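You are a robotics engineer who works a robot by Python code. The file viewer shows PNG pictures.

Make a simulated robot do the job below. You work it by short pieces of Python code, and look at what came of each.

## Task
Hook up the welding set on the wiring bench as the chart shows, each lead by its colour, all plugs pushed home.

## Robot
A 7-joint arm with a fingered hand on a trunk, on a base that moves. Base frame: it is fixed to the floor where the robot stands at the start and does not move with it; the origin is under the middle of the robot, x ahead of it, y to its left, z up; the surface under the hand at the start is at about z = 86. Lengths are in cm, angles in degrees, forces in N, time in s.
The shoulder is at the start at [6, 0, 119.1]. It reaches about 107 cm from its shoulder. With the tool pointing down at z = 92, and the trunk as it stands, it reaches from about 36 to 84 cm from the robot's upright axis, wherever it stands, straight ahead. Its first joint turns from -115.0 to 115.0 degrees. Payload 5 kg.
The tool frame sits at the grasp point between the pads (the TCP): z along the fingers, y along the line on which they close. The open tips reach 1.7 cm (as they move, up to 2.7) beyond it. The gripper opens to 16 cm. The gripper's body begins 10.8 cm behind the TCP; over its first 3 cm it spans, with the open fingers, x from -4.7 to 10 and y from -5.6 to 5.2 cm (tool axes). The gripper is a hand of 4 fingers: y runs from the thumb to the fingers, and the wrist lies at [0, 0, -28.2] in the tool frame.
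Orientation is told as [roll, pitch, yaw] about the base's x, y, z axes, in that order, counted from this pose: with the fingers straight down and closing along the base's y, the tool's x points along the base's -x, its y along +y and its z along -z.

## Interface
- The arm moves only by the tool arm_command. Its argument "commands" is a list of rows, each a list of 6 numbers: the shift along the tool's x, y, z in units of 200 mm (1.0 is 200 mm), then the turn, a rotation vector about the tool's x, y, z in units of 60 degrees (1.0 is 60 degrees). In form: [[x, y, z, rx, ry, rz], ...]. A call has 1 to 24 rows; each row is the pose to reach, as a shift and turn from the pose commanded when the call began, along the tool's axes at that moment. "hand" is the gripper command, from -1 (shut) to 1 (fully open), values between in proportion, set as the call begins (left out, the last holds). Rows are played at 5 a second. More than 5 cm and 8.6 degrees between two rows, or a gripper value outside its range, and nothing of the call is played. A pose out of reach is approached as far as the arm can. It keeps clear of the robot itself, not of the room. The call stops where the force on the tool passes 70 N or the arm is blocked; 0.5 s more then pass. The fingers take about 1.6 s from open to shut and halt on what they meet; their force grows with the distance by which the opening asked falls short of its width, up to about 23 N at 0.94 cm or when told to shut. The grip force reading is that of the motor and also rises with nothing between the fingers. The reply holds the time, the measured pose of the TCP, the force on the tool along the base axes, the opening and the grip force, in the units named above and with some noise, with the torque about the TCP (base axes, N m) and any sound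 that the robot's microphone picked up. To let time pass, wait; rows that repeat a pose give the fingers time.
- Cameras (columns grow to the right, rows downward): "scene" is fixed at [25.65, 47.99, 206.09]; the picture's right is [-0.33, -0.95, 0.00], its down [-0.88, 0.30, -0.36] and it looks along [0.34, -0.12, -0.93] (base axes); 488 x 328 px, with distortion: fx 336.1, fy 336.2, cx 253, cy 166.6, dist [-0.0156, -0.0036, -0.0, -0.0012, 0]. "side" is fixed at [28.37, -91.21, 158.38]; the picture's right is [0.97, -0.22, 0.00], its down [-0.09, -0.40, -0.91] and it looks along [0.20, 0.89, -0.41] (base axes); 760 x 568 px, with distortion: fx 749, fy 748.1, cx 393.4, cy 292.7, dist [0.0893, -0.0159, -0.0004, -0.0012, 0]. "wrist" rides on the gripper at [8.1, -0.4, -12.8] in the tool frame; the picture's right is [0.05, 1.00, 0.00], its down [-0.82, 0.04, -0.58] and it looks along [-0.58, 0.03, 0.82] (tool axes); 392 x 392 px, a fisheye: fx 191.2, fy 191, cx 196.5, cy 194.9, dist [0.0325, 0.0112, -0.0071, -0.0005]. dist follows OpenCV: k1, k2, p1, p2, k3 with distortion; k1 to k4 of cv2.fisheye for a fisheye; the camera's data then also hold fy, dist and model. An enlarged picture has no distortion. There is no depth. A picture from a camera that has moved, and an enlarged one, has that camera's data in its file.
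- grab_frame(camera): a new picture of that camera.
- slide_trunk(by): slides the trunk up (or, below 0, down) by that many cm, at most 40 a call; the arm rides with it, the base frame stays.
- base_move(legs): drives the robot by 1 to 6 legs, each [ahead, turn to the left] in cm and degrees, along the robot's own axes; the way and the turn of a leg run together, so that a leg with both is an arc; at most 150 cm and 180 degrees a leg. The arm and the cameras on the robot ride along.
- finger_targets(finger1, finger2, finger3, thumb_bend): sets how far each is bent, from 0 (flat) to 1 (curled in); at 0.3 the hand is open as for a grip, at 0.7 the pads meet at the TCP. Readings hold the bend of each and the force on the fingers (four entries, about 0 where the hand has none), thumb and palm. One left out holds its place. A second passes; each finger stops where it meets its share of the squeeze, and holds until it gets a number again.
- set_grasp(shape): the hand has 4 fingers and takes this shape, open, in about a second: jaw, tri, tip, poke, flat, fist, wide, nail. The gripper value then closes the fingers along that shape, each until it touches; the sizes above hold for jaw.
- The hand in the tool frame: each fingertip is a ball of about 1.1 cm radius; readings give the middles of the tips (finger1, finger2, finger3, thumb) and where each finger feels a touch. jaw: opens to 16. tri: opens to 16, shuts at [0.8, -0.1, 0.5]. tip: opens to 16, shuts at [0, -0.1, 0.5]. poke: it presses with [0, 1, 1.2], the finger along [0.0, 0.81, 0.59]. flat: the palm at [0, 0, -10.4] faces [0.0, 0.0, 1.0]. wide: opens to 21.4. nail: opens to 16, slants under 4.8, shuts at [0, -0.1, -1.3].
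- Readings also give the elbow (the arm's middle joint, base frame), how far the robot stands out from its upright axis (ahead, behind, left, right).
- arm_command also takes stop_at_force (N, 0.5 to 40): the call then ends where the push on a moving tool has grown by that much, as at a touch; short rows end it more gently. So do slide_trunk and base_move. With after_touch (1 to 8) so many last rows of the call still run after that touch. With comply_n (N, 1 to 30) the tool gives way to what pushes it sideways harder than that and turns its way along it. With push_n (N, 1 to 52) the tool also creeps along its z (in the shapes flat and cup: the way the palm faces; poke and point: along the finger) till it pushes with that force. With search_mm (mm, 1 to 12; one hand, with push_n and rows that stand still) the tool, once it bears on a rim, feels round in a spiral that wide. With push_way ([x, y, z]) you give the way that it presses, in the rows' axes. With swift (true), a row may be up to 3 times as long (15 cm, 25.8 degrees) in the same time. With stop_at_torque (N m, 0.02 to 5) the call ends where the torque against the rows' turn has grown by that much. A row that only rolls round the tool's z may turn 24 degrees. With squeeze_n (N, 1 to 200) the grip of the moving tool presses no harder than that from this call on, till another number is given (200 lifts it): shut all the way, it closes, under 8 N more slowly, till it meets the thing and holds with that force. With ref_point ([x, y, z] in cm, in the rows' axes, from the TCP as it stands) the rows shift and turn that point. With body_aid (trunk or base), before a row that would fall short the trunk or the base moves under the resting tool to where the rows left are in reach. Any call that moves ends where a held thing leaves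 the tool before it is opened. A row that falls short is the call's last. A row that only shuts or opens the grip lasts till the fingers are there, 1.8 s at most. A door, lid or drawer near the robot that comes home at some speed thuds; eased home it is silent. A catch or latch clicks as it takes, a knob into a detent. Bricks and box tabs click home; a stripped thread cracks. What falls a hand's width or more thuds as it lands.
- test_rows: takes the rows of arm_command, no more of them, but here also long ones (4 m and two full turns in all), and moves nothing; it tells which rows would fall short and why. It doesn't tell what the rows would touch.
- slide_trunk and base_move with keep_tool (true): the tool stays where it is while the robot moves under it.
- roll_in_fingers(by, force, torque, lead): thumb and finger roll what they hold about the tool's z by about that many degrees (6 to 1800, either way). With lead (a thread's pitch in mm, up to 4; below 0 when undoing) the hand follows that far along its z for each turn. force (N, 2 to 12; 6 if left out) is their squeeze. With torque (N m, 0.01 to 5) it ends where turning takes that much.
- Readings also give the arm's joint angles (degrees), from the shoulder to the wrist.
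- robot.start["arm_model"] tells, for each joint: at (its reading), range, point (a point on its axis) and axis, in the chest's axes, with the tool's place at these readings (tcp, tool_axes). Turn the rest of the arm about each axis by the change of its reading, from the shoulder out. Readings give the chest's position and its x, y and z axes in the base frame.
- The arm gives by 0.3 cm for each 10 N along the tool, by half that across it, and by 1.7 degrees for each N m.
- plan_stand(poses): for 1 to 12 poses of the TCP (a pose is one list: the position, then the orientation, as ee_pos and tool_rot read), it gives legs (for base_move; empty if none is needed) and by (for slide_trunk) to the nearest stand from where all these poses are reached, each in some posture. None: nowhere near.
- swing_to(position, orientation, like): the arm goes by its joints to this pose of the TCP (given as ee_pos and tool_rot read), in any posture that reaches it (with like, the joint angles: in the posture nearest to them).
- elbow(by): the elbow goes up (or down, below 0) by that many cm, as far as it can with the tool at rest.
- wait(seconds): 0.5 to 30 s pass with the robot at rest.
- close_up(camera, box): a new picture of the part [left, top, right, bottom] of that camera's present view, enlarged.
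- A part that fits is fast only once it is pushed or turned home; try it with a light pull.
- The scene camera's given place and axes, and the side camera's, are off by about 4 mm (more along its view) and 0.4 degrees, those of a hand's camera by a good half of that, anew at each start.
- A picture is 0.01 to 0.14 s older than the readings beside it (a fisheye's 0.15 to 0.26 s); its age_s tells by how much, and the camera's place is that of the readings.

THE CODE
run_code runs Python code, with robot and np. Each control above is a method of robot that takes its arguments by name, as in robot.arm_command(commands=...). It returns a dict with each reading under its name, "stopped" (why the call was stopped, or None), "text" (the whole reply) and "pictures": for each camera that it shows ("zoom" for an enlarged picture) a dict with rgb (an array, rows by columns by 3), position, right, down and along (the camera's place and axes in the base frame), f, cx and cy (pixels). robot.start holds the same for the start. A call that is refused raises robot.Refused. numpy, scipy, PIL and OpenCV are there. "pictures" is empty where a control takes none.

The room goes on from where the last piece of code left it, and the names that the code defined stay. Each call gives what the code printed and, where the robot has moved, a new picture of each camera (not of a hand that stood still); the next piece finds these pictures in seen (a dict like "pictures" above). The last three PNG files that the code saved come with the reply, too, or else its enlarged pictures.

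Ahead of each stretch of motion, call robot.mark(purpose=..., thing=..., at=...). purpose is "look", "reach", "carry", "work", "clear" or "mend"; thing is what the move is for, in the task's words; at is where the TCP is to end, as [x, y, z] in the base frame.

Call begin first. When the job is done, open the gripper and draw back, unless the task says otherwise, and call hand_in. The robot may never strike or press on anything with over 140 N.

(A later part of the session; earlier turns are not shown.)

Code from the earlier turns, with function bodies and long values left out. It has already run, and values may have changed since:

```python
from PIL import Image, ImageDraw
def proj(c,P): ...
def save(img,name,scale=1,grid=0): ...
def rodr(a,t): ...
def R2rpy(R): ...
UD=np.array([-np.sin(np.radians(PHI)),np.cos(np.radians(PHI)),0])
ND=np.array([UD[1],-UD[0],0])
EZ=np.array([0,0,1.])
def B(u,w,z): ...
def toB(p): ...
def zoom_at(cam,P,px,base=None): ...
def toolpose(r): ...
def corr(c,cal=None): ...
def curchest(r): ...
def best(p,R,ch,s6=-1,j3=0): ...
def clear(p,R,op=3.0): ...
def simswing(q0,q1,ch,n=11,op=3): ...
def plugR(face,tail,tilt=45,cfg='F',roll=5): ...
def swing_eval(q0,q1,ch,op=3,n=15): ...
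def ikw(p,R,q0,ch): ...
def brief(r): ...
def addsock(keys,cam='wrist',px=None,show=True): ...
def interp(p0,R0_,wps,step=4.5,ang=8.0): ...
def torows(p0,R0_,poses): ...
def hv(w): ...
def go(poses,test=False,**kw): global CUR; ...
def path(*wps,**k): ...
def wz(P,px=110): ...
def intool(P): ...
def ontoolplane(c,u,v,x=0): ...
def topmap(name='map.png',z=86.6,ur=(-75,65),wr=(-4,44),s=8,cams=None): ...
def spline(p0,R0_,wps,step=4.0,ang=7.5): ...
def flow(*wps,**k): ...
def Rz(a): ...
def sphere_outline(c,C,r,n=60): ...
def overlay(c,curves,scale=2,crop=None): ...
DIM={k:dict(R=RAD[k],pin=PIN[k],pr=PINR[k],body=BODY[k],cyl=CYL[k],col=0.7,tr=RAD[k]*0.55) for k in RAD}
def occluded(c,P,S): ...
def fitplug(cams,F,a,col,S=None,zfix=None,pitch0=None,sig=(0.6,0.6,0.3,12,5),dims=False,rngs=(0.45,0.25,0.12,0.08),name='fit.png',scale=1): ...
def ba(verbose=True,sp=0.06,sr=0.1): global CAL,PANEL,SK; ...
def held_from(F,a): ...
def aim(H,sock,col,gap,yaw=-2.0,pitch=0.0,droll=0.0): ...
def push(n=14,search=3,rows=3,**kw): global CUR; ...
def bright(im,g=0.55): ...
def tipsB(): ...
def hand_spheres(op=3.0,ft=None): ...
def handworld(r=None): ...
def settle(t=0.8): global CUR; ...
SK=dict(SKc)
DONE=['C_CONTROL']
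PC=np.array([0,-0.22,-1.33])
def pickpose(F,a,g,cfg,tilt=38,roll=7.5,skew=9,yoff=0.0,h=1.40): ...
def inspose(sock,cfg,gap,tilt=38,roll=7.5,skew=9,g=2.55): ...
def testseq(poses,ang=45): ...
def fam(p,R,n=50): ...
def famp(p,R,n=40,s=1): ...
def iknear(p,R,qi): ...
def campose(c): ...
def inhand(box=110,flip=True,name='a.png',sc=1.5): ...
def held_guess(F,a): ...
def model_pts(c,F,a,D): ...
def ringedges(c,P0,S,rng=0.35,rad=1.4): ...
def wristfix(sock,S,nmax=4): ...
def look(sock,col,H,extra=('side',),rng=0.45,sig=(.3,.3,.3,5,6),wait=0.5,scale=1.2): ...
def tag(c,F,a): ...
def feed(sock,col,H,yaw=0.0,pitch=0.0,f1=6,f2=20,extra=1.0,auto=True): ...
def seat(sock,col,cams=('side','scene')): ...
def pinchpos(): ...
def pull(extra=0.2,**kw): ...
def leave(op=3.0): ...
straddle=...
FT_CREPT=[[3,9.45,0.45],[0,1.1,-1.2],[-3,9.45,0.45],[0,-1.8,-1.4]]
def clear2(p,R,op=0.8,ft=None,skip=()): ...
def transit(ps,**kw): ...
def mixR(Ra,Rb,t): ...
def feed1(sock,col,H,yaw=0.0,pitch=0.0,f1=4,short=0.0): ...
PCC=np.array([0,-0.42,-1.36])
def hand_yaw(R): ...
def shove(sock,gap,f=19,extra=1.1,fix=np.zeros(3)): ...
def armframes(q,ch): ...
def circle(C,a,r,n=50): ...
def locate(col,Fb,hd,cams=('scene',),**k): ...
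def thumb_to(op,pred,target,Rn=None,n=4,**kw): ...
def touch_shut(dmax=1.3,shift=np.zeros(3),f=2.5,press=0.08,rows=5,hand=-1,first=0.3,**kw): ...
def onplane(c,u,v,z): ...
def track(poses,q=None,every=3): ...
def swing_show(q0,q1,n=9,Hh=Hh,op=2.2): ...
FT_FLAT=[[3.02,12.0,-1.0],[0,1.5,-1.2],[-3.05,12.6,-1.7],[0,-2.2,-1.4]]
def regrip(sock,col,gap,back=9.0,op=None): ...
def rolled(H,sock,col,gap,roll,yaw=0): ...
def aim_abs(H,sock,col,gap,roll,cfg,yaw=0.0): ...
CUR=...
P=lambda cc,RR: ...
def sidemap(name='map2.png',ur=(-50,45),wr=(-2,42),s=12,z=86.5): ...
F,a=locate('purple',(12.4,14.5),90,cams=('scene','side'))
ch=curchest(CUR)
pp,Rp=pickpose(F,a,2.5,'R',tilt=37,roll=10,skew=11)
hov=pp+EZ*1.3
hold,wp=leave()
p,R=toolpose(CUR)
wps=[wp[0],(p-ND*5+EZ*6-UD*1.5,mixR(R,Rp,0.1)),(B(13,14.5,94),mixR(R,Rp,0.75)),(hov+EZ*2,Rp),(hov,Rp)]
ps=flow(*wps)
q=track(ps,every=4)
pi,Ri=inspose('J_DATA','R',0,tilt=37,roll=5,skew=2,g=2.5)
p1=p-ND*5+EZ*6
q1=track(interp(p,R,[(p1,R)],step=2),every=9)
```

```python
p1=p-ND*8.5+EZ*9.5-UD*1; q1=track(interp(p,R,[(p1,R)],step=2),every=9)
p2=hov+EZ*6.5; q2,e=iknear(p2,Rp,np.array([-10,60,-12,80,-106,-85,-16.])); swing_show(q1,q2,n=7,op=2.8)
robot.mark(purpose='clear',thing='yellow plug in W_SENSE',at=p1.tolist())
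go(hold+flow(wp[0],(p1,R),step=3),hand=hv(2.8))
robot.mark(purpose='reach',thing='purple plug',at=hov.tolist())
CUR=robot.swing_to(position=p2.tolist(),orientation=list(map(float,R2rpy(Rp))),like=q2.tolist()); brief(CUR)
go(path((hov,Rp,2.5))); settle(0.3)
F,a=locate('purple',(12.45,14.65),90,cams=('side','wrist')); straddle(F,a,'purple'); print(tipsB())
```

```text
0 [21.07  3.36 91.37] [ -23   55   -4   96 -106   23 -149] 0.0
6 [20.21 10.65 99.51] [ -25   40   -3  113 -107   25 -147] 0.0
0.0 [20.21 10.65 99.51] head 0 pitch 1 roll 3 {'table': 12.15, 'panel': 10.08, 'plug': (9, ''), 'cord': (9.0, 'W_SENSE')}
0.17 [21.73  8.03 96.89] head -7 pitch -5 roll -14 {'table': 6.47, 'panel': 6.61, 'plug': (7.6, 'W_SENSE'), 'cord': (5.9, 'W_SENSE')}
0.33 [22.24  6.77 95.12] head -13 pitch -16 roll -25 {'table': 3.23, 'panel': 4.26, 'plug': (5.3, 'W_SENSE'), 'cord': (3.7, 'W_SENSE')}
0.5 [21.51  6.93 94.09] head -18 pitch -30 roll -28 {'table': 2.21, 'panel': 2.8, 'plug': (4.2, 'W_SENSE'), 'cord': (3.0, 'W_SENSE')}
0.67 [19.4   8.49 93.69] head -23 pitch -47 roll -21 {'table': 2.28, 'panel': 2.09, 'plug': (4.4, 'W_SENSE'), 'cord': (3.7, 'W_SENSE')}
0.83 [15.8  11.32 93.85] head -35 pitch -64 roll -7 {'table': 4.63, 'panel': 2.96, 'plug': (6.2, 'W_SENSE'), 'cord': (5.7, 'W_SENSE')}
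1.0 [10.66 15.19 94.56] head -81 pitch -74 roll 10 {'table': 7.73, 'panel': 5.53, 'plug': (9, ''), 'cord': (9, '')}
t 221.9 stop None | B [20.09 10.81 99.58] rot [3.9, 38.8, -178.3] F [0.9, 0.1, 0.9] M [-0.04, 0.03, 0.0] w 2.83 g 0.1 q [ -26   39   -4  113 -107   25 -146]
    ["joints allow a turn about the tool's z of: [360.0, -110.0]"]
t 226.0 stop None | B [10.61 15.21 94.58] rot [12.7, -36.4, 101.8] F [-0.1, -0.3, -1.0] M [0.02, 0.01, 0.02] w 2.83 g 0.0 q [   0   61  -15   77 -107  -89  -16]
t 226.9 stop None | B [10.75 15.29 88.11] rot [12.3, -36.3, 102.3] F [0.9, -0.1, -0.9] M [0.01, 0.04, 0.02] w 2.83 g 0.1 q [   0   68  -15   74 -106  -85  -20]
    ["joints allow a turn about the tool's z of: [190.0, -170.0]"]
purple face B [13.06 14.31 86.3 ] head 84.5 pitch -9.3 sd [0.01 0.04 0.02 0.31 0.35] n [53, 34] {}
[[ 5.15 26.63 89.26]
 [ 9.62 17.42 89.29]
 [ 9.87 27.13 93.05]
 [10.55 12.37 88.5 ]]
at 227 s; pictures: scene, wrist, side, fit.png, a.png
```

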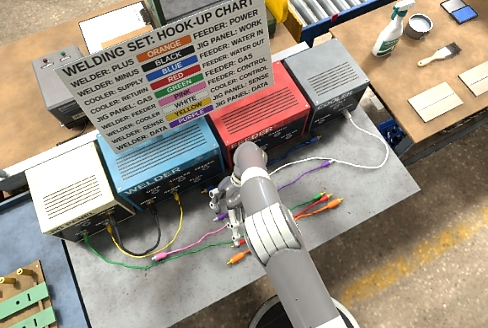

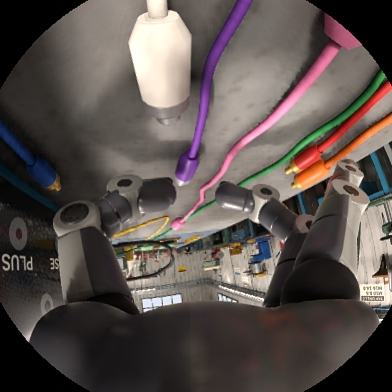

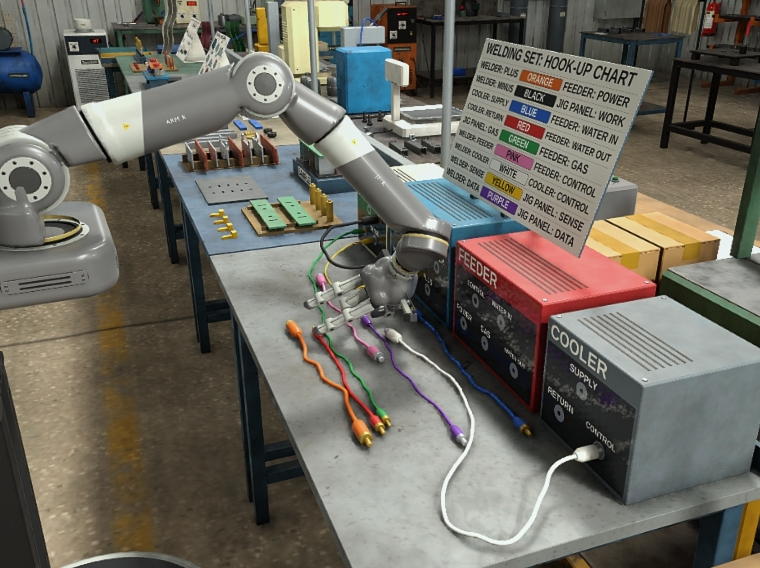

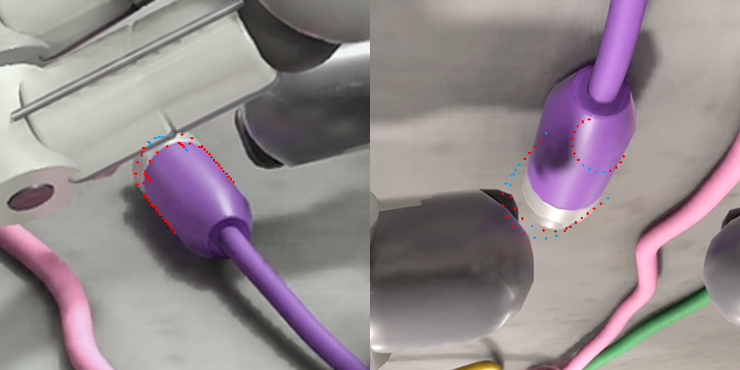

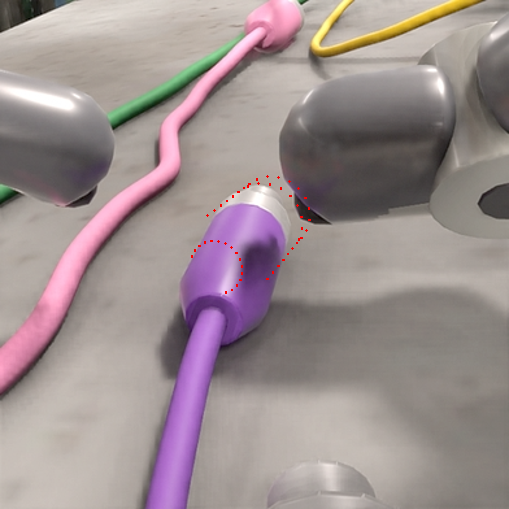

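```python
F=B(12.45,14.65,86.81); a=Rz(90.2)@ND
straddle(F,a,'purple')
cw=corr(wz(F-a*1.8,110)); p,R=toolpose(CUR)
print(proj(cw,np.array([F-a*3.8,F-a*2.5,F, p+R@PC,p+R@PC-EZ*1.3])),cw['rgb'].shape)
```

```text
[[215.36 170.05]
 [203.42 197.18]
 [185.16 238.63]
 [218.75 283.43]
 [210.92 230.35]] (392, 392, 3)
at 227 s; pictures: a.png
```

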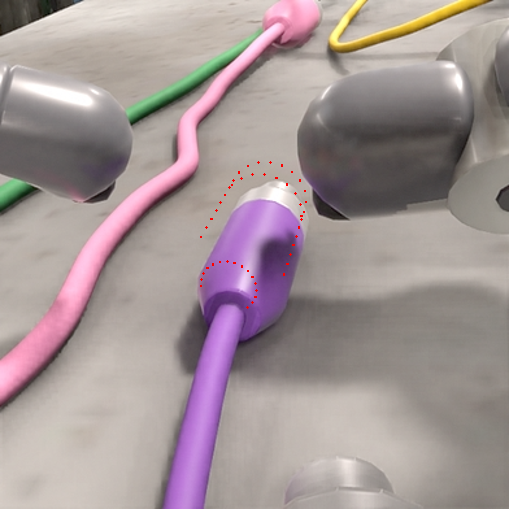

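```python
p,R=toolpose(CUR); yh=R[:,1].copy(); yh[2]=0; yh/=np.linalg.norm(yh)
touch_shut(dmax=2.3,shift=-yh*0.22,first=0.9)
zw=inhand(flip=True)
```

```text
t 228.6 stop stopped in row 6: the force on the tool changed by as much as was asked; the commanded pose now lies on the row's line, as far along as the tool got | B [10.78 14.95 86.79] rot [12.2, -36.1, 102.2] F [0.5, 0.3, 0.9] M [-0.03, -0.02, 0.0] w 2.83 g 0.1 q [   0   70  -15   72 -106  -84  -20]
    ['touch: [-, -, -, [0.8, -2.84, -0.14]]', "joints allow a turn about the tool's z of: [190.0, -170.0]", "stopped in row 6: the force on the tool changed by as much as was asked; the commanded pose now lies on the row's line, as far along as the tool got"]
[88.13 88.18 91.91 87.38] [0.0, 0.0, 0.0, 0.0, 0.9, 0.0]
t 231.0 stop None | B [10.58 15.01 86.91] rot [13.2, -35.7, 101.8] F [-0.8, -1.6, 5.0] M [-0.29, 0.39, 0.04] w 0.37 g 23.4 q [   0   70  -15   72 -106  -85  -19]
    ['mean force: [-0.99, -0.83, 3.72]', 'touch: [-, [0.19, 0.54, -0.15], -, [0.01, -0.97, -0.2]]', "joints allow a turn about the tool's z of: [190.0, -170.0]"]
[[2.99, 11.2, -0.49], [0.02, 1.32, -1.12], [-2.98, 9.96, 0.31], [0.03, -1.78, -1.3]] [0.1, 20.1, 0.0, 0.0, 20.1, 0.0] [0.12, 0.73, 0.24, 0.59]
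[[ 9.69 15.99 88.03]
 [10.17 12.95 87.59]]
at 231 s; pictures: scene, wrist, side, a.png
```

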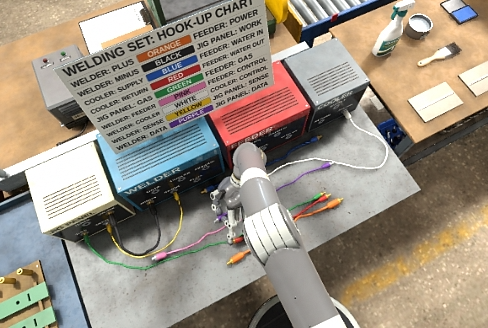

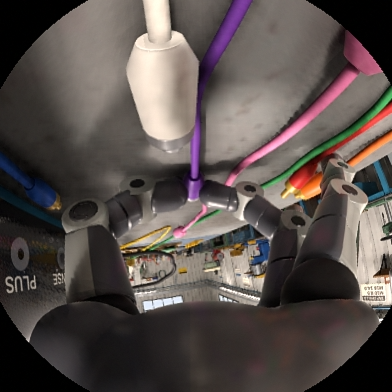

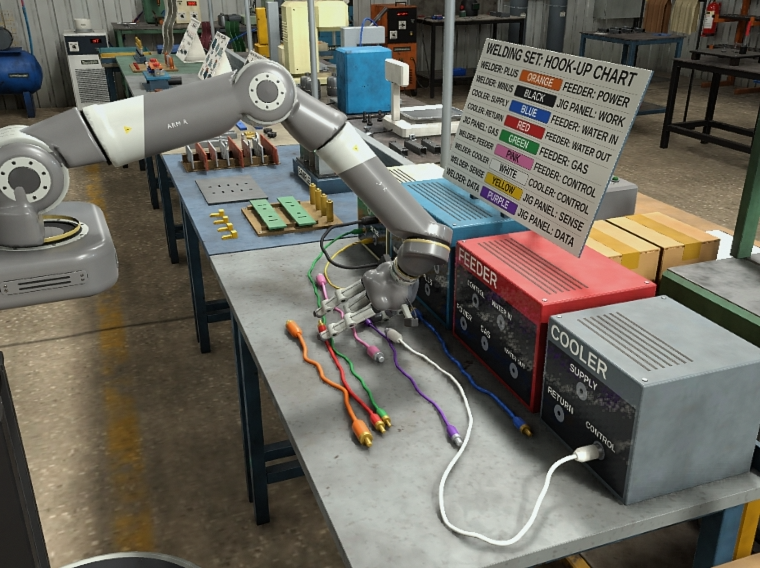

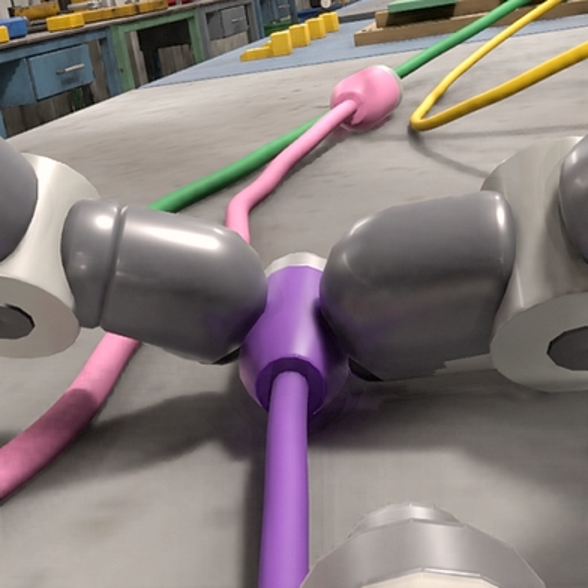

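```python
p,R=toolpose(CUR); H=held_guess(F,a); print(H)
H=(np.array([H[0][0],-0.3,H[0][2]]),np.array([H[1][0],0.0,H[1][2]])); H=(H[0],H[1]/np.linalg.norm(H[1]))
pa,Ra=aim_abs(H,'J_DATA','purple',2.2,5,'R',yaw=1); print(toB(pa),R2rpy(Ra))
ps=path((p+EZ*1.0,R,0.8))+spline(p+EZ*1.0,R,[(B(13,15.5,93),mixR(R,Ra,0.03)),(B(30,17,99.5),mixR(R,Ra,0.3)),(B(46,14,100),mixR(R,Ra,0.75)),(pa-ND*2.5+EZ*0.5,Ra),(pa,Ra)],step=3.2,ang=7)
def minclear(ps,op,ft=None): 
    C=[clear2(*q,op,ft) for q in ps]; return {k:min(c[k] for c in C) for k in C[0]}
print(len(ps),minclear(ps[3:],1.0,FT_CREPT))
ph,Rh=aim_abs(H,'J_DATA','purple',-1.1,5,'R',yaw=1); print(go((ps+[(ph,Rh)])[-24:],test=True)[:200]); ch=curchest(CUR); track(ps+[(ph,Rh)],every=5)
```

```text
(array([-1.53, -0.67,  0.98]), array([-0.81, -0.19,  0.55]))
[50.87  4.64 97.98] [  6.05 -34.23   5.91]
21 {'table': 5.8, 'panel': 1.44, 'plug': (2.1, 'J_WORK'), 'cord': (2.0, 'J_WORK')}
every row is in reach
fingertips at the last pose, as now bent (base frame): [[58.1, 103.3, 98.2], [61.8, 93.6, 99.5], [63.8, 102.3, 100.8], [62.2, 90.6, 99.3]]
0 [10.51 15.11 87.34] [   1   70  -15   72 -106  -86  -19] 0.0
5 [18.56 16.18 96.48] [  -8   53  -16   90 -102  -75  -13] 0.0
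10 [33.09 16.89 99.65] [-24  43 -14 105 -92 -47  -5] 0.0
15 [ 45.14  14.37 100.  ] [-45  45 -16 100 -94 -13  26] 0.0
20 [50.87  4.64 97.98] [ -66   75  -56   66 -115  -37  117] 0.0
21 [50.87  1.34 97.98] [ -61   78  -56   58 -116  -41  120] 0.0
at 231 s; pictures: scene, wrist, side
```

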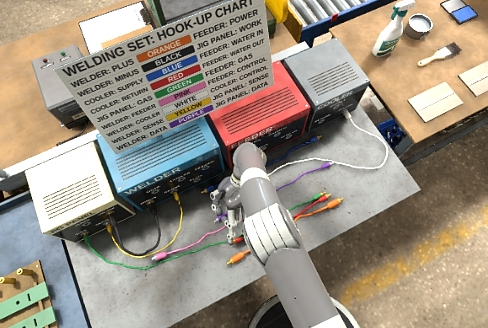

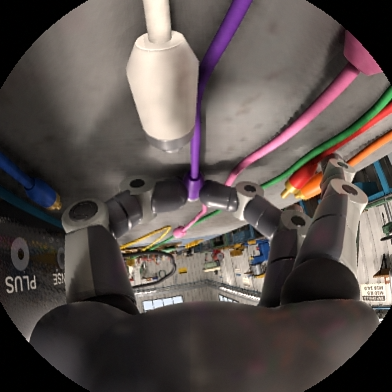

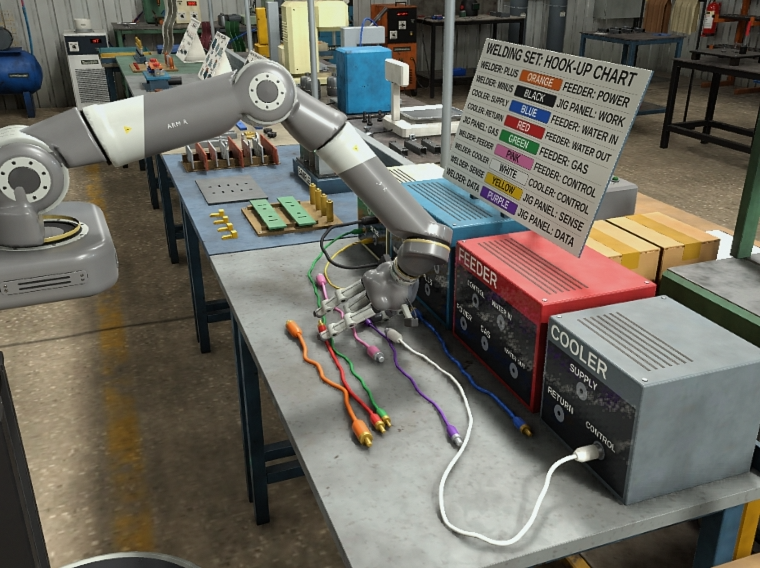

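```python
robot.mark(purpose='carry',thing='purple plug to J_DATA',at=pa.tolist())
go(ps)
print(CUR['fingertips'],CUR['finger forces'])
if CUR['finger forces'][1]>5:
    CUR=robot.finger_targets(finger1=0,finger3=0); print(CUR['fingertips'],CUR['finger forces'])
    F,a,cams=look('J_DATA','purple',H,('side','scene'),wait=0.2)
```

```text
t 236.8 stop None | B [50.9   4.35 98.41] rot [6.8, -34.9, 5.4] F [0.8, 0.0, -0.8] M [-0.02, -0.04, 0.01] w 0.32 g 10.4 q [ -67   76  -58   67 -111  -38  114]
    ['touch: [-, [0.15, 0.47, -0.18], -, [0.09, -1.07, -0.25]]', "joints allow a turn about the tool's z of: [60.0, -310.0]"]
[[2.98, 9.34, 0.53], [0.02, 1.32, -1.12], [-2.99, 9.33, 0.5], [0.03, -1.78, -1.3]] [0.0, 11.0, 0.1, 0.0, 11.1, 0.1]
[[2.97, 12.29, -1.44], [0.02, 1.32, -1.12], [-3.04, 12.58, -1.65], [0.03, -1.78, -1.3]] [0.0, 11.2, 0.1, 0.0, 11.1, 0.0]
rings [('J_DATA', 15), ('W_DATA', 54)] fix [ 0.04  0.02 -0.   -0.02  0.32  0.04] rms 0.008
purple face B [50.89  2.8  98.42] head 1.4 pitch 0.3 sd [0.01 0.02 0.01 0.3  0.21] n [29, 27, 24] {}
tip - socket (u,w,z) [0.31 2.18 0.41]
at 238 s; pictures: scene, wrist, side, fit.png
```

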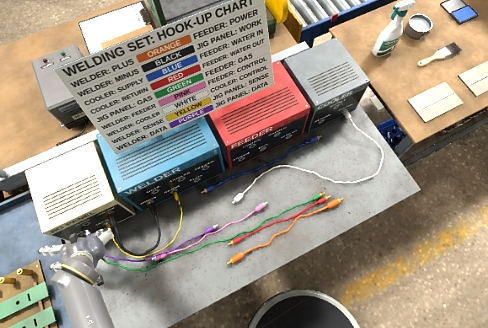

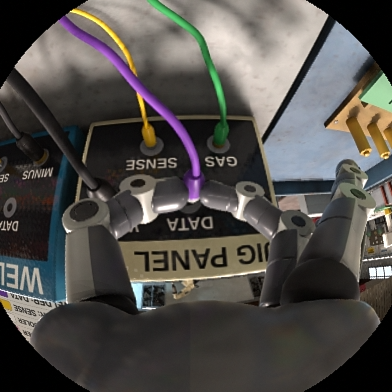

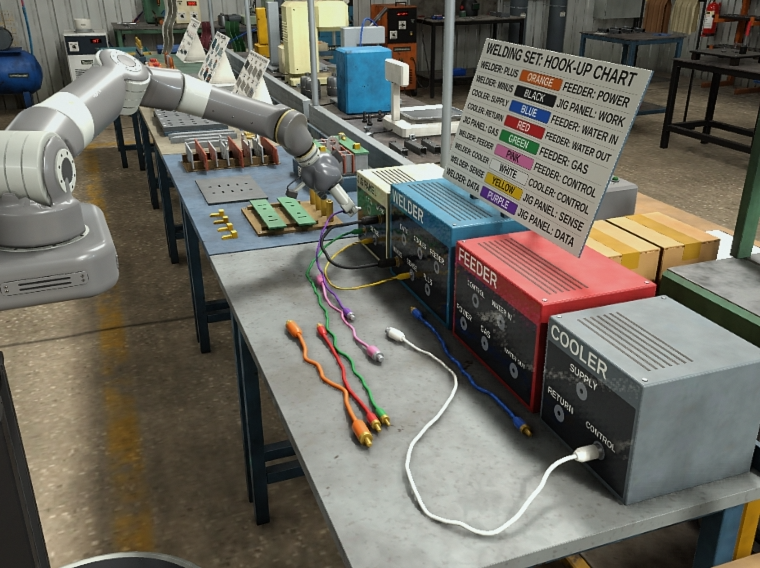

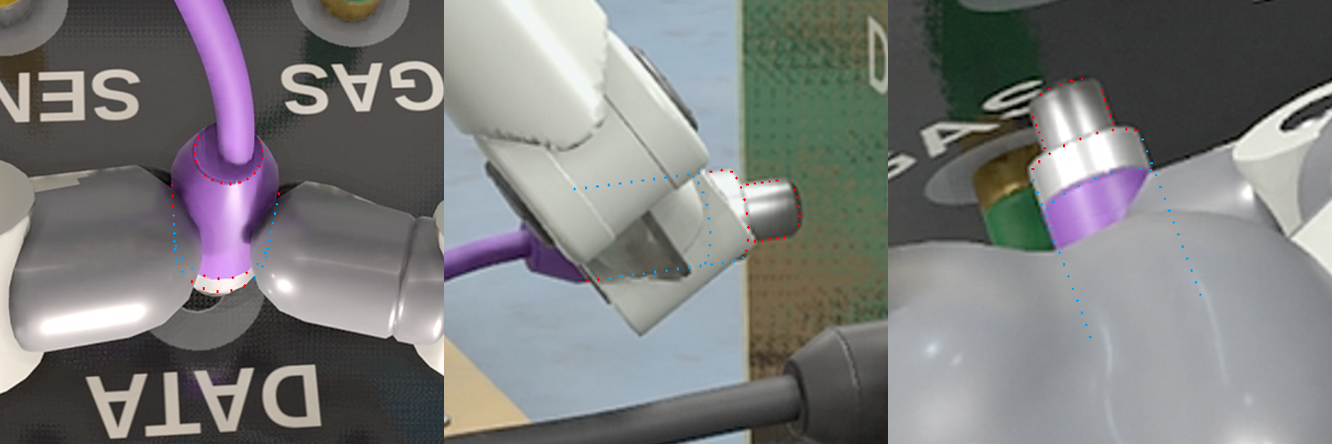

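```python
def closein(sock,col,F,a,yaw=0,pitch=0,gap=0.5,droll=0,cams=('side','scene')):
    global H
    H=held_from(F,a); p,R=aim(H,sock,col,gap,yaw=yaw,pitch=pitch,droll=droll); ph,Rh=aim(H,sock,col,-DIM[col]['pin']+0.45,yaw=yaw,pitch=pitch,droll=droll)
    print('H',H,'at the catch',clear2(ph,Rh,CUR['fingertips'][1][1]-CUR['fingertips'][3][1]-2.2,CUR['fingertips']),round(hand_yaw(Rh),1))
    ps=path((p,R,0.6),ang=2); t=go(ps+[(ph,Rh),(ph+ND,Rh)],test=True)
    if not t.startswith('every'): print(t[:200]); return F,a
    go(ps); F,a,_=look(sock,col,H,cams); return F,a
F,a=closein('J_DATA','purple',F,a,yaw=0.5)
```

```text
H (array([-1.34, -0.08,  0.87]), array([-0.82,  0.  ,  0.57])) at the catch {'table': 11.48, 'panel': 0.57, 'plug': (1.0, 'J_WORK'), 'cord': (1.8, 'J_WORK')} 0.2
t 239.4 stop None | B [50.61  2.86 97.99] rot [6.7, -34.9, 4.6] F [0.3, 0.0, -0.2] M [0.01, -0.01, 0.01] w 12.91 g 11.2 q [ -65   77  -59   63 -112  -40  118]
    ['touch: [-, [0.11, 0.49, -0.24], -, [0.09, -1.04, -0.21]]', "joints allow a turn about the tool's z of: [50.0, -310.0]"]
rings [('J_DATA', 12), ('W_DATA', 36)] fix [ 0.14 -0.03 -0.09  0.04 -0.   -0.05] rms 0.011
purple face B [50.52  1.22 98.09] head 1.6 pitch 2.3 sd [0.01 0.02 0.01 0.34 0.3 ] n [28, 28, 17] {}
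tip - socket (u,w,z) [-0.06  0.6   0.12]
at 239 s; pictures: scene, wrist, side, fit.png
```

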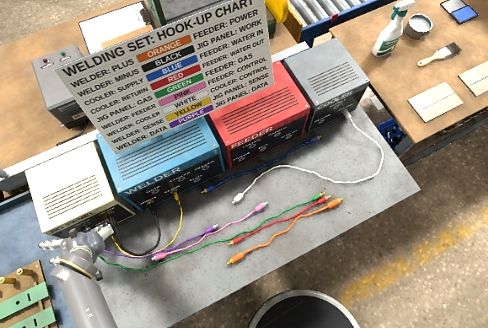

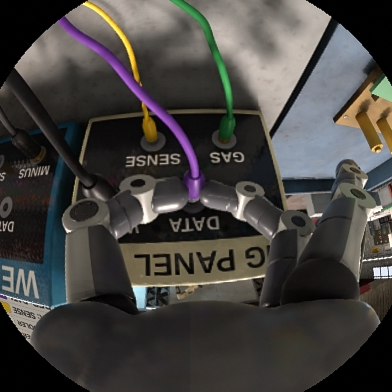

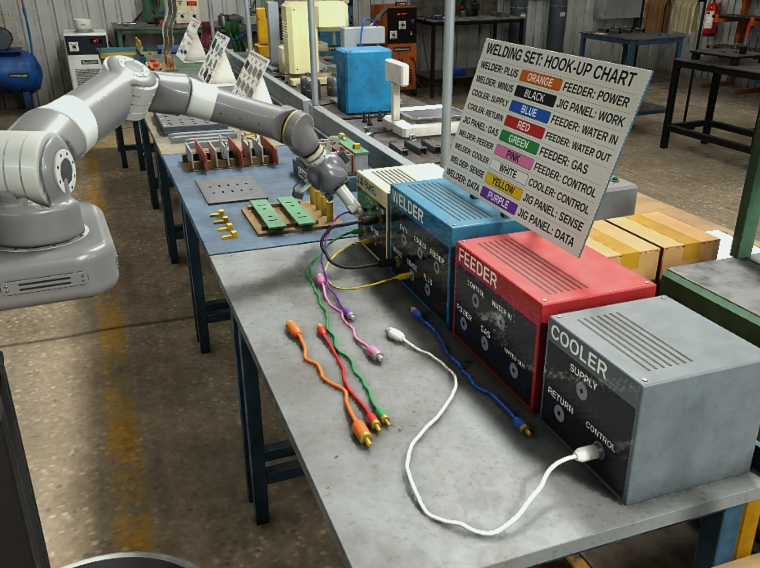

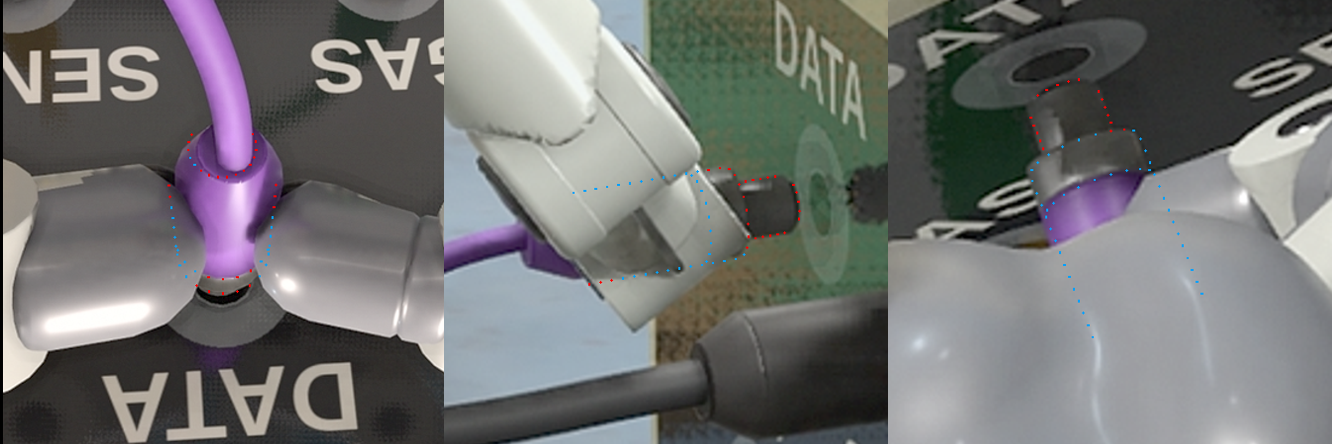

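```python
H=held_from(F,a)
robot.mark(purpose='work',thing='purple plug into J_DATA',at=aim(H,'J_DATA','purple',-1.1,yaw=0.5,pitch=1)[0].tolist())
left=feed1('J_DATA','purple',H,yaw=0.8,pitch=1.0,f1=4,short=0.0)
F,a,cams=look('J_DATA','purple',H,('side','scene'),wait=0.2); print(toB(F)-toB(SK['J_DATA']),CUR['finger forces'],CUR['contact_force'])
```

```text
t 241.4 stop stopped in row 8: the force on the tool changed by as much as was asked; the commanded pose now lies on the row's line, as far along as the tool got | B [50.79  1.85 97.85] rot [6.9, -33.4, 3.3] F [0.6, -0.1, 1.1] M [0.01, -0.02, 0.07] w 12.91 g 11.2 q [ -62   79  -59   58 -112  -44  122]
    ['touch: [-, [0.1, 0.57, -0.06], -, [0.1, -1.03, -0.21]]', "joints allow a turn about the tool's z of: [50.0, -310.0]", "stopped in row 8: the force on the tool changed by as much as was asked; the commanded pose now lies on the row's line, as far along as the tool got"]
left to home 0.82 [0.0, 11.4, 0.0, 0.1, 11.3, 0.0]
rings [('J_DATA', 15), ('W_DATA', 26)] fix [ 0.12  0.07 -0.15 -0.09 -0.02 -0.14] rms 0.009
purple face B [50.68  0.2  97.94] head -0.9 pitch 2.1 sd [0.01 0.01 0.01 0.23 0.2 ] n [29, 29, 11] {}
tip - socket (u,w,z) [ 0.05 -0.42 -0.03]
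[ 0.07  0.68 -0.07] [0.0, 11.4, 0.0, 0.1, 11.3, 0.0] [0.6, -0.1, 1.1]
at 241 s; pictures: scene, wrist, side, fit.png
```

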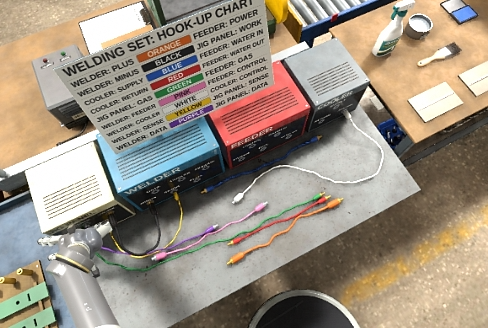

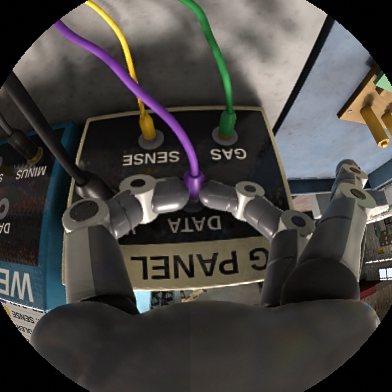

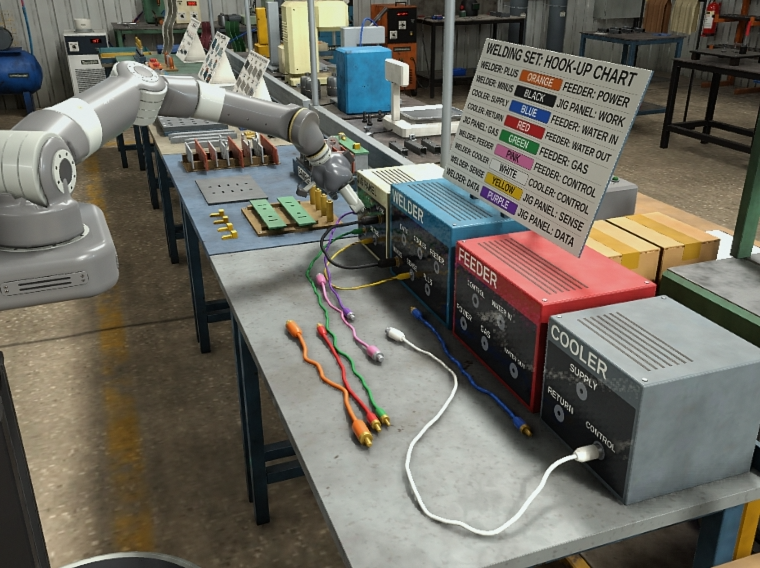

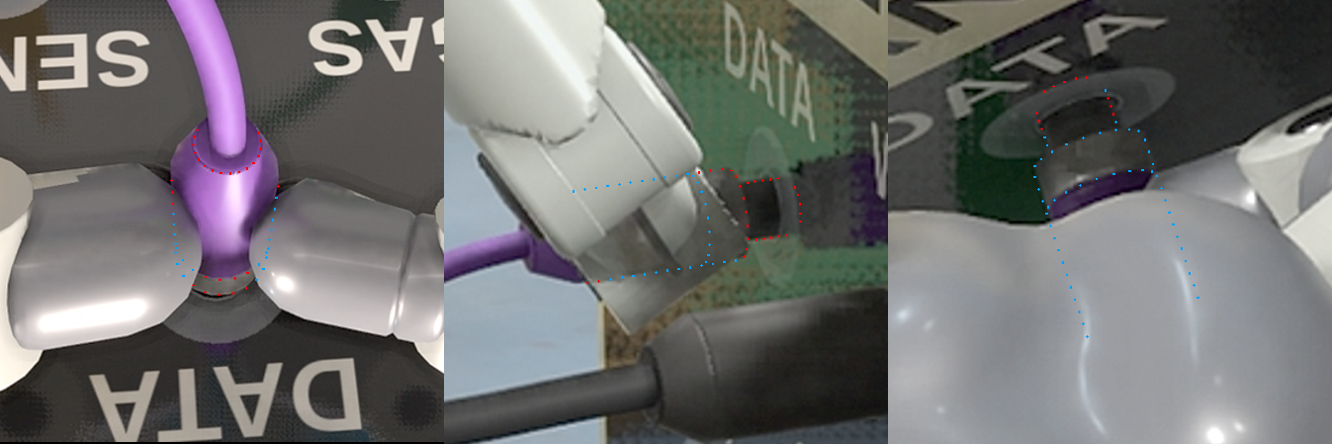

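```python
p,R=toolpose(CUR)
print(clear2(p+ND*0.7,R,0.9,CUR['fingertips']))
go(path((p+ND*0.9-UD*0.08+EZ*0.08,R,0.15)),stop_at_force=12)
p2,R2=toolpose(CUR); H2=(R2.T@(SK['J_DATA']-ND*0.4-p2),R2.T@ND)
F,a,cams=look('J_DATA','purple',H2,('side','scene'),wait=0.2); print(toB(F)-toB(SK['J_DATA']),CUR['finger forces'],CUR['contact_force'])
```

```text
{'table': 11.26, 'panel': -0.06, 'plug': (0.9, 'J_WORK'), 'cord': (1.9, 'J_WORK')}
t 243.3 stop None | B [50.73  1.13 97.93] rot [6.8, -33.4, 3.2] F [-3.7, -1.4, 0.1] M [-0.04, 0.02, -0.02] w 12.91 g 10.8 q [ -61   79  -60   57 -112  -44  123]
    ['touch: [-, [0.29, 0.55, -0.15], -, [0.23, -0.97, -0.06]]', "joints allow a turn about the tool's z of: [50.0, -310.0]"]
rings [('W_DATA', 22)] fix [ 0.02  0.04  0.02 -0.04  0.06 -0.06] rms 0.004
purple face B [50.4  -0.06 97.9 ] head -1.8 pitch 2.2 sd [0.02 0.02 0.02 0.41 0.28] n [32, 22, 5] {}
tip - socket (u,w,z) [-0.25 -0.68 -0.06]
[-0.21  0.42 -0.11] [0.0, 10.1, 0.0, 0.1, 11.6, 0.0] [-3.7, -1.4, 0.1]
at 244 s; pictures: scene, wrist, side, fit.png
```

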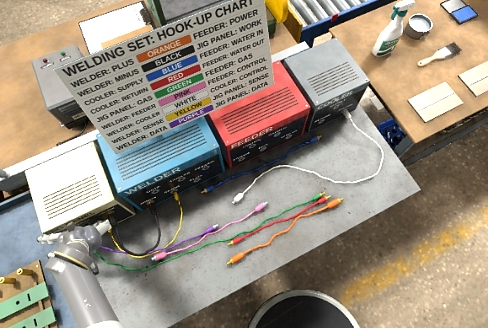

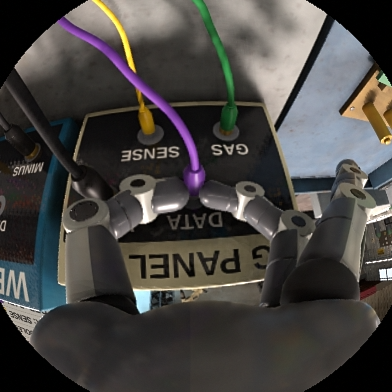

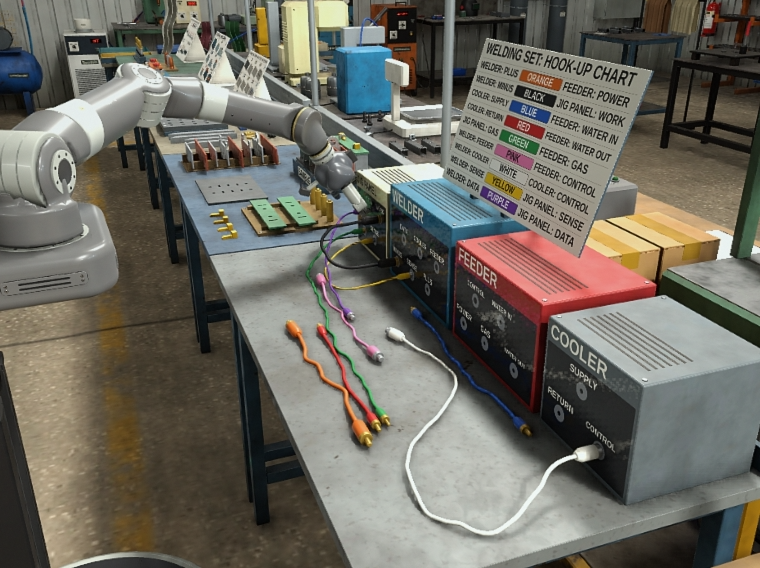

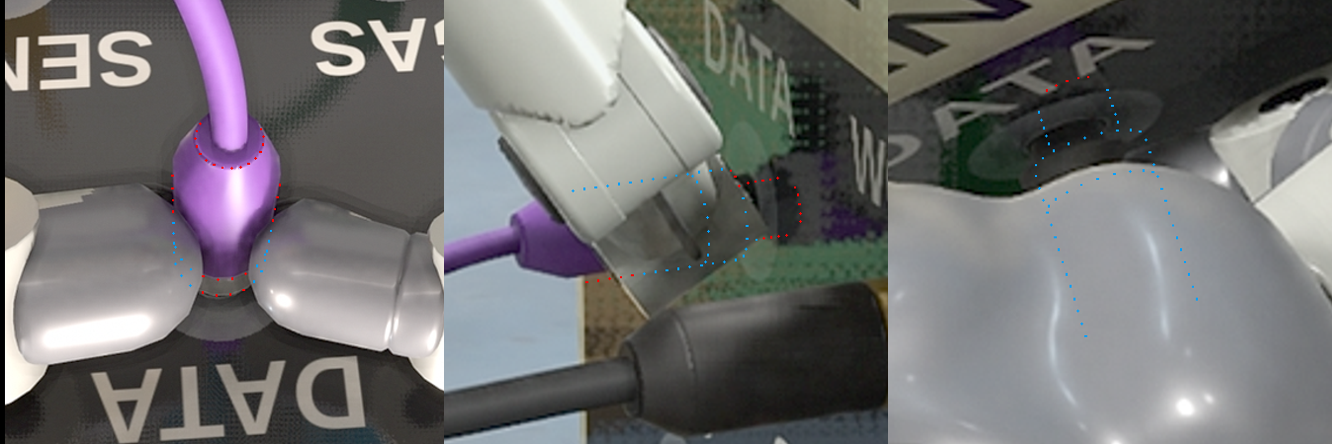

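```python
def gapview(sock,col,gaps=(0.0,),cams=('side','scene'),gam=0.5,name='a.png'):
    ims=[]
    for c in cams:
        z=corr(zoom_at(c,SK[sock]-ND*1.5,{'side':100,'scene':50}[c])) if c!='wrist' else corr(wz(SK[sock]-ND*1.5,90)); z['rgb']=bright(z['rgb'],gam); tag(z,SK[sock],ND); ov=[]
        for g,colr in zip(gaps,((255,0,0),(0,255,0),(0,160,255))):
            D=DIM[col]; th=np.linspace(0,2*np.pi,28,endpoint=False); cir=lambda s,r:SK[sock]-ND*s+r*(np.outer(np.cos(th),UD)+np.outer(np.sin(th),EZ))
            ov.append((proj(z,np.vstack([cir(g,D['R']),cir(g+D['body'],D['tr'])])),colr))
        ppc=z['f']/np.linalg.norm(SK[sock]-z['position']); cen=proj(z,SK[sock]-ND*1.9); hw=3.4*ppc
        ims.append(np.array(overlay(z,ov,4,[cen[0]-hw,cen[1]-hw,cen[0]+hw,cen[1]+hw]).resize((600,600),Image.LANCZOS)))
    save(np.hstack(ims),name)
gapview('J_DATA','purple',(0.4,0.7))
```

```text
at 244 s; pictures: a.png
```

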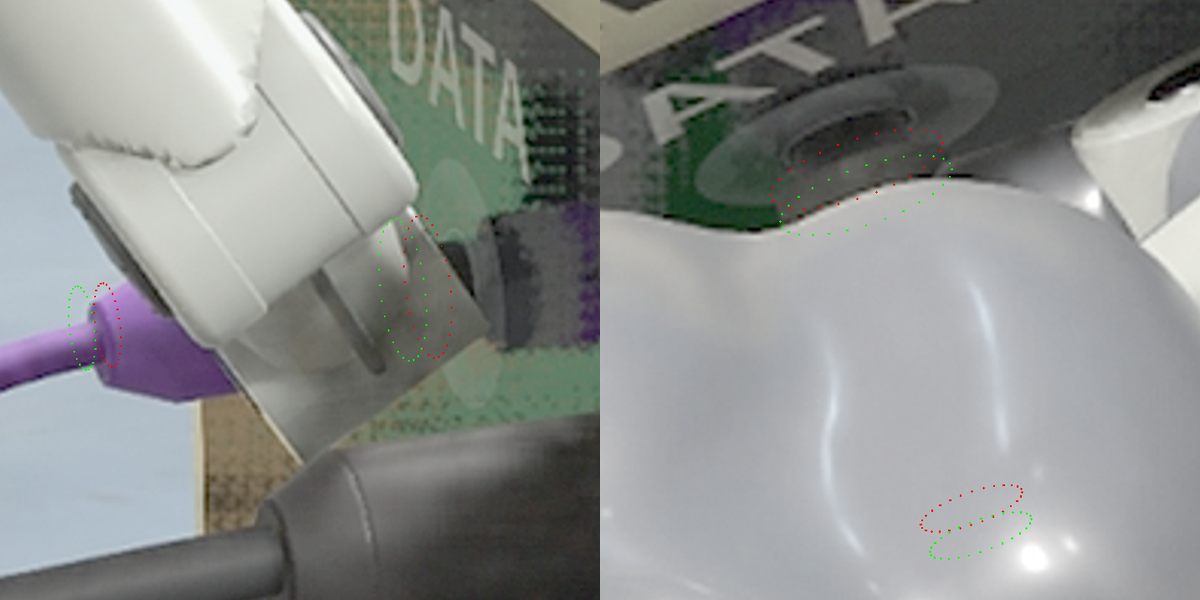

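```python
p,R=toolpose(CUR); D=DIM['purple']
ax=np.cross(R[:,1],ND); ax/=np.linalg.norm(ax); Rn=rodr(ax,-np.radians(9-hand_yaw(R)))@R; pn=SK['J_DATA']-ND*(0.5+D['cyl']+0.35)-Rn@PCC
print(clear2(p,R,2.5),clear2(pn,Rn,2.5),go(path((pn,Rn),(pn+ND*1.6,Rn)),test=True)[:80])
regrip('J_DATA','purple',0.5,back=9,op=2.5)
zw=inhand(flip=True); gapview('J_DATA','purple',(0.5,),name='b.png')
```

```text
{'table': 11.34, 'panel': -0.43, 'plug': (0.4, 'J_WORK'), 'cord': (1.5, 'J_WORK')} {'table': 10.35, 'panel': 1.95, 'plug': (0.0, 'J_WORK'), 'cord': (0.9, 'J_WORK')} every row is in reach
fingertips at the last pose, as now bent (base frame): [[5
home clearance {'table': 8.68, 'panel': 0.2, 'plug': (0.5, 'J_WORK'), 'cord': (1.4, 'J_WORK')} 9.0
t 245.2 stop None | B [51.19  2.62 97.15] rot [6.6, -34.5, 13.6] F [1.2, 0.1, 0.8] M [0.03, -0.02, -0.04] w 2.52 g 0.0 q [ -62   75  -53   64 -108  -36  100]
    ['touch: [-, -, -, [-0.14, -1.38, -1.07]]', "joints allow a turn about the tool's z of: [70.0, -300.0]"]
pinch - axis [0.09 3.7  0.02]
at 245 s; pictures: scene, wrist, side, a.png, b.png
```

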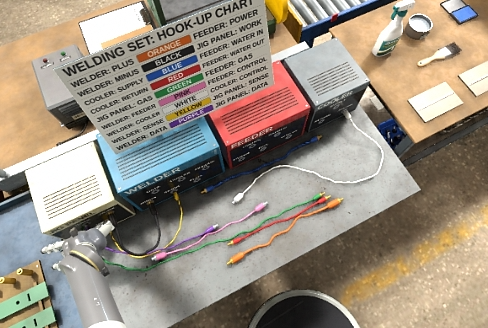

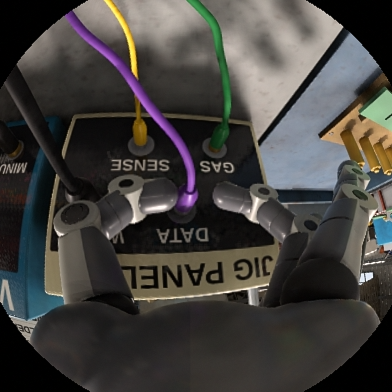

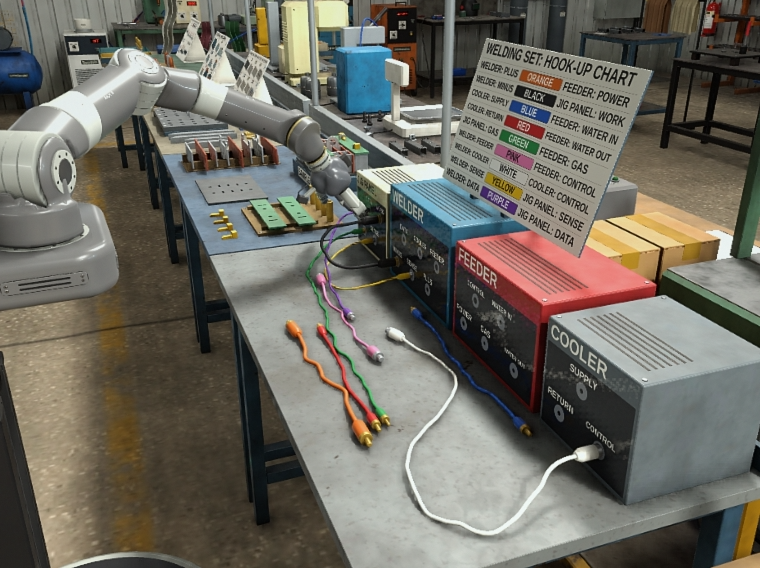

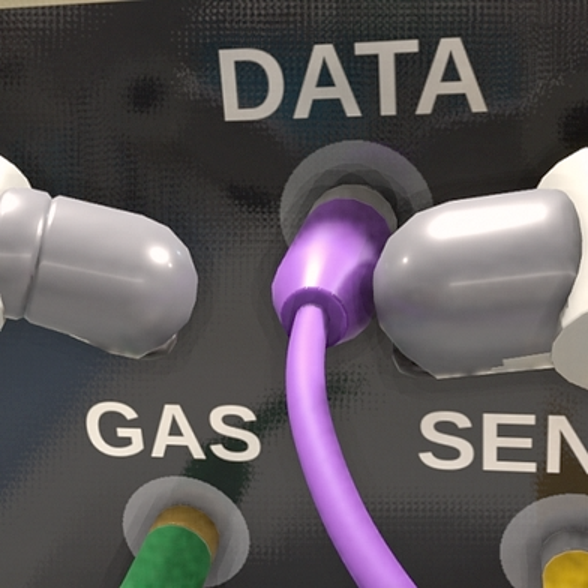

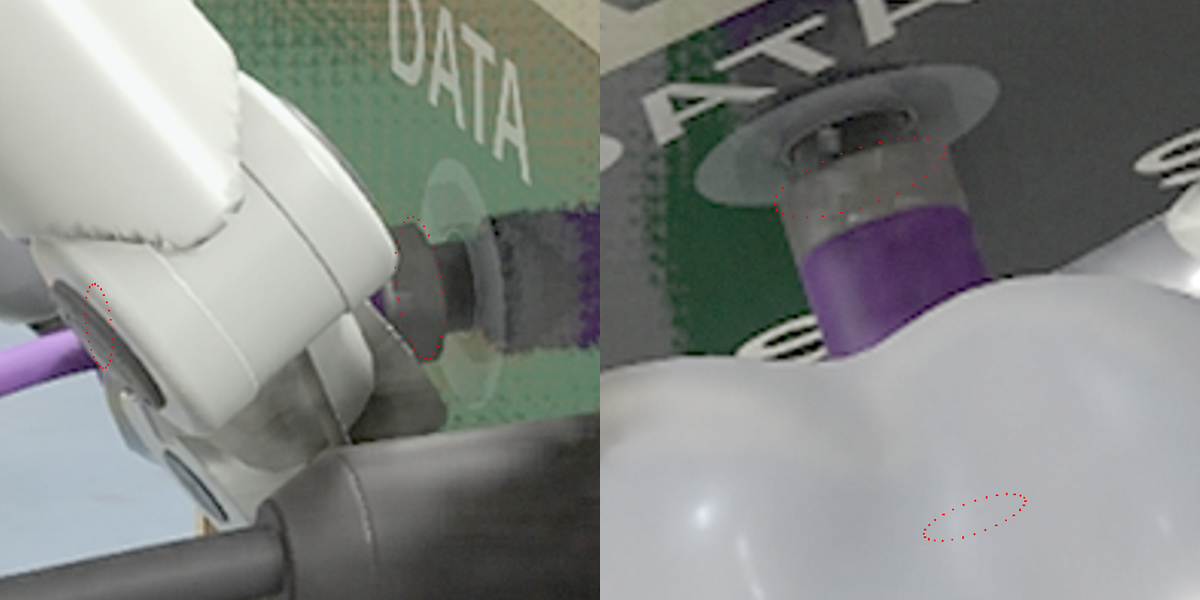

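```python
def shove(sock,gap,f=19,extra=1.1,fix=np.zeros(3)):
    p,R=toolpose(CUR); p1=p+fix
    go([(p+fix*min(1,(i+1)/2)+ND*0.01*i,R) for i in range(4)]+interp(p1,R,[(p1+ND*(gap+extra),R,0.2)]),hand=-1,stop_at_force=f)
    print('went',toB(CUR['ee_pos'])-toB(p),CUR['finger forces'],CUR['bend']); return 'snap' in CUR['text']
s=shove('J_DATA',0.5,f=21,extra=1.15,fix=-UD*0.3-EZ*0.12-ND*0.08); print(s)
gapview('J_DATA','purple',(0.0,))
```

```text
t 248.0 stop None | B [51.04  1.98 96.94] rot [6.3, -34.1, 13.6] F [-18.9, -5.2, 0.7] M [0.05, -0.1, -0.2] w 0.91 g 23.8 q [ -60   76  -53   62 -108  -37  101]
    ['touch: [-, [-0.12, 0.25, -1.42], -, [-0.32, -1.16, -1.21]]', "joints allow a turn about the tool's z of: [70.0, -300.0]", 'heard: snap']
went [-0.31 -0.57 -0.02] [0.0, 22.6, 0.1, 0.0, 23.5, 0.1] [0.24, 0.75, 0.23, 0.55]
True
at 248 s; pictures: scene, wrist, side, a.png
```

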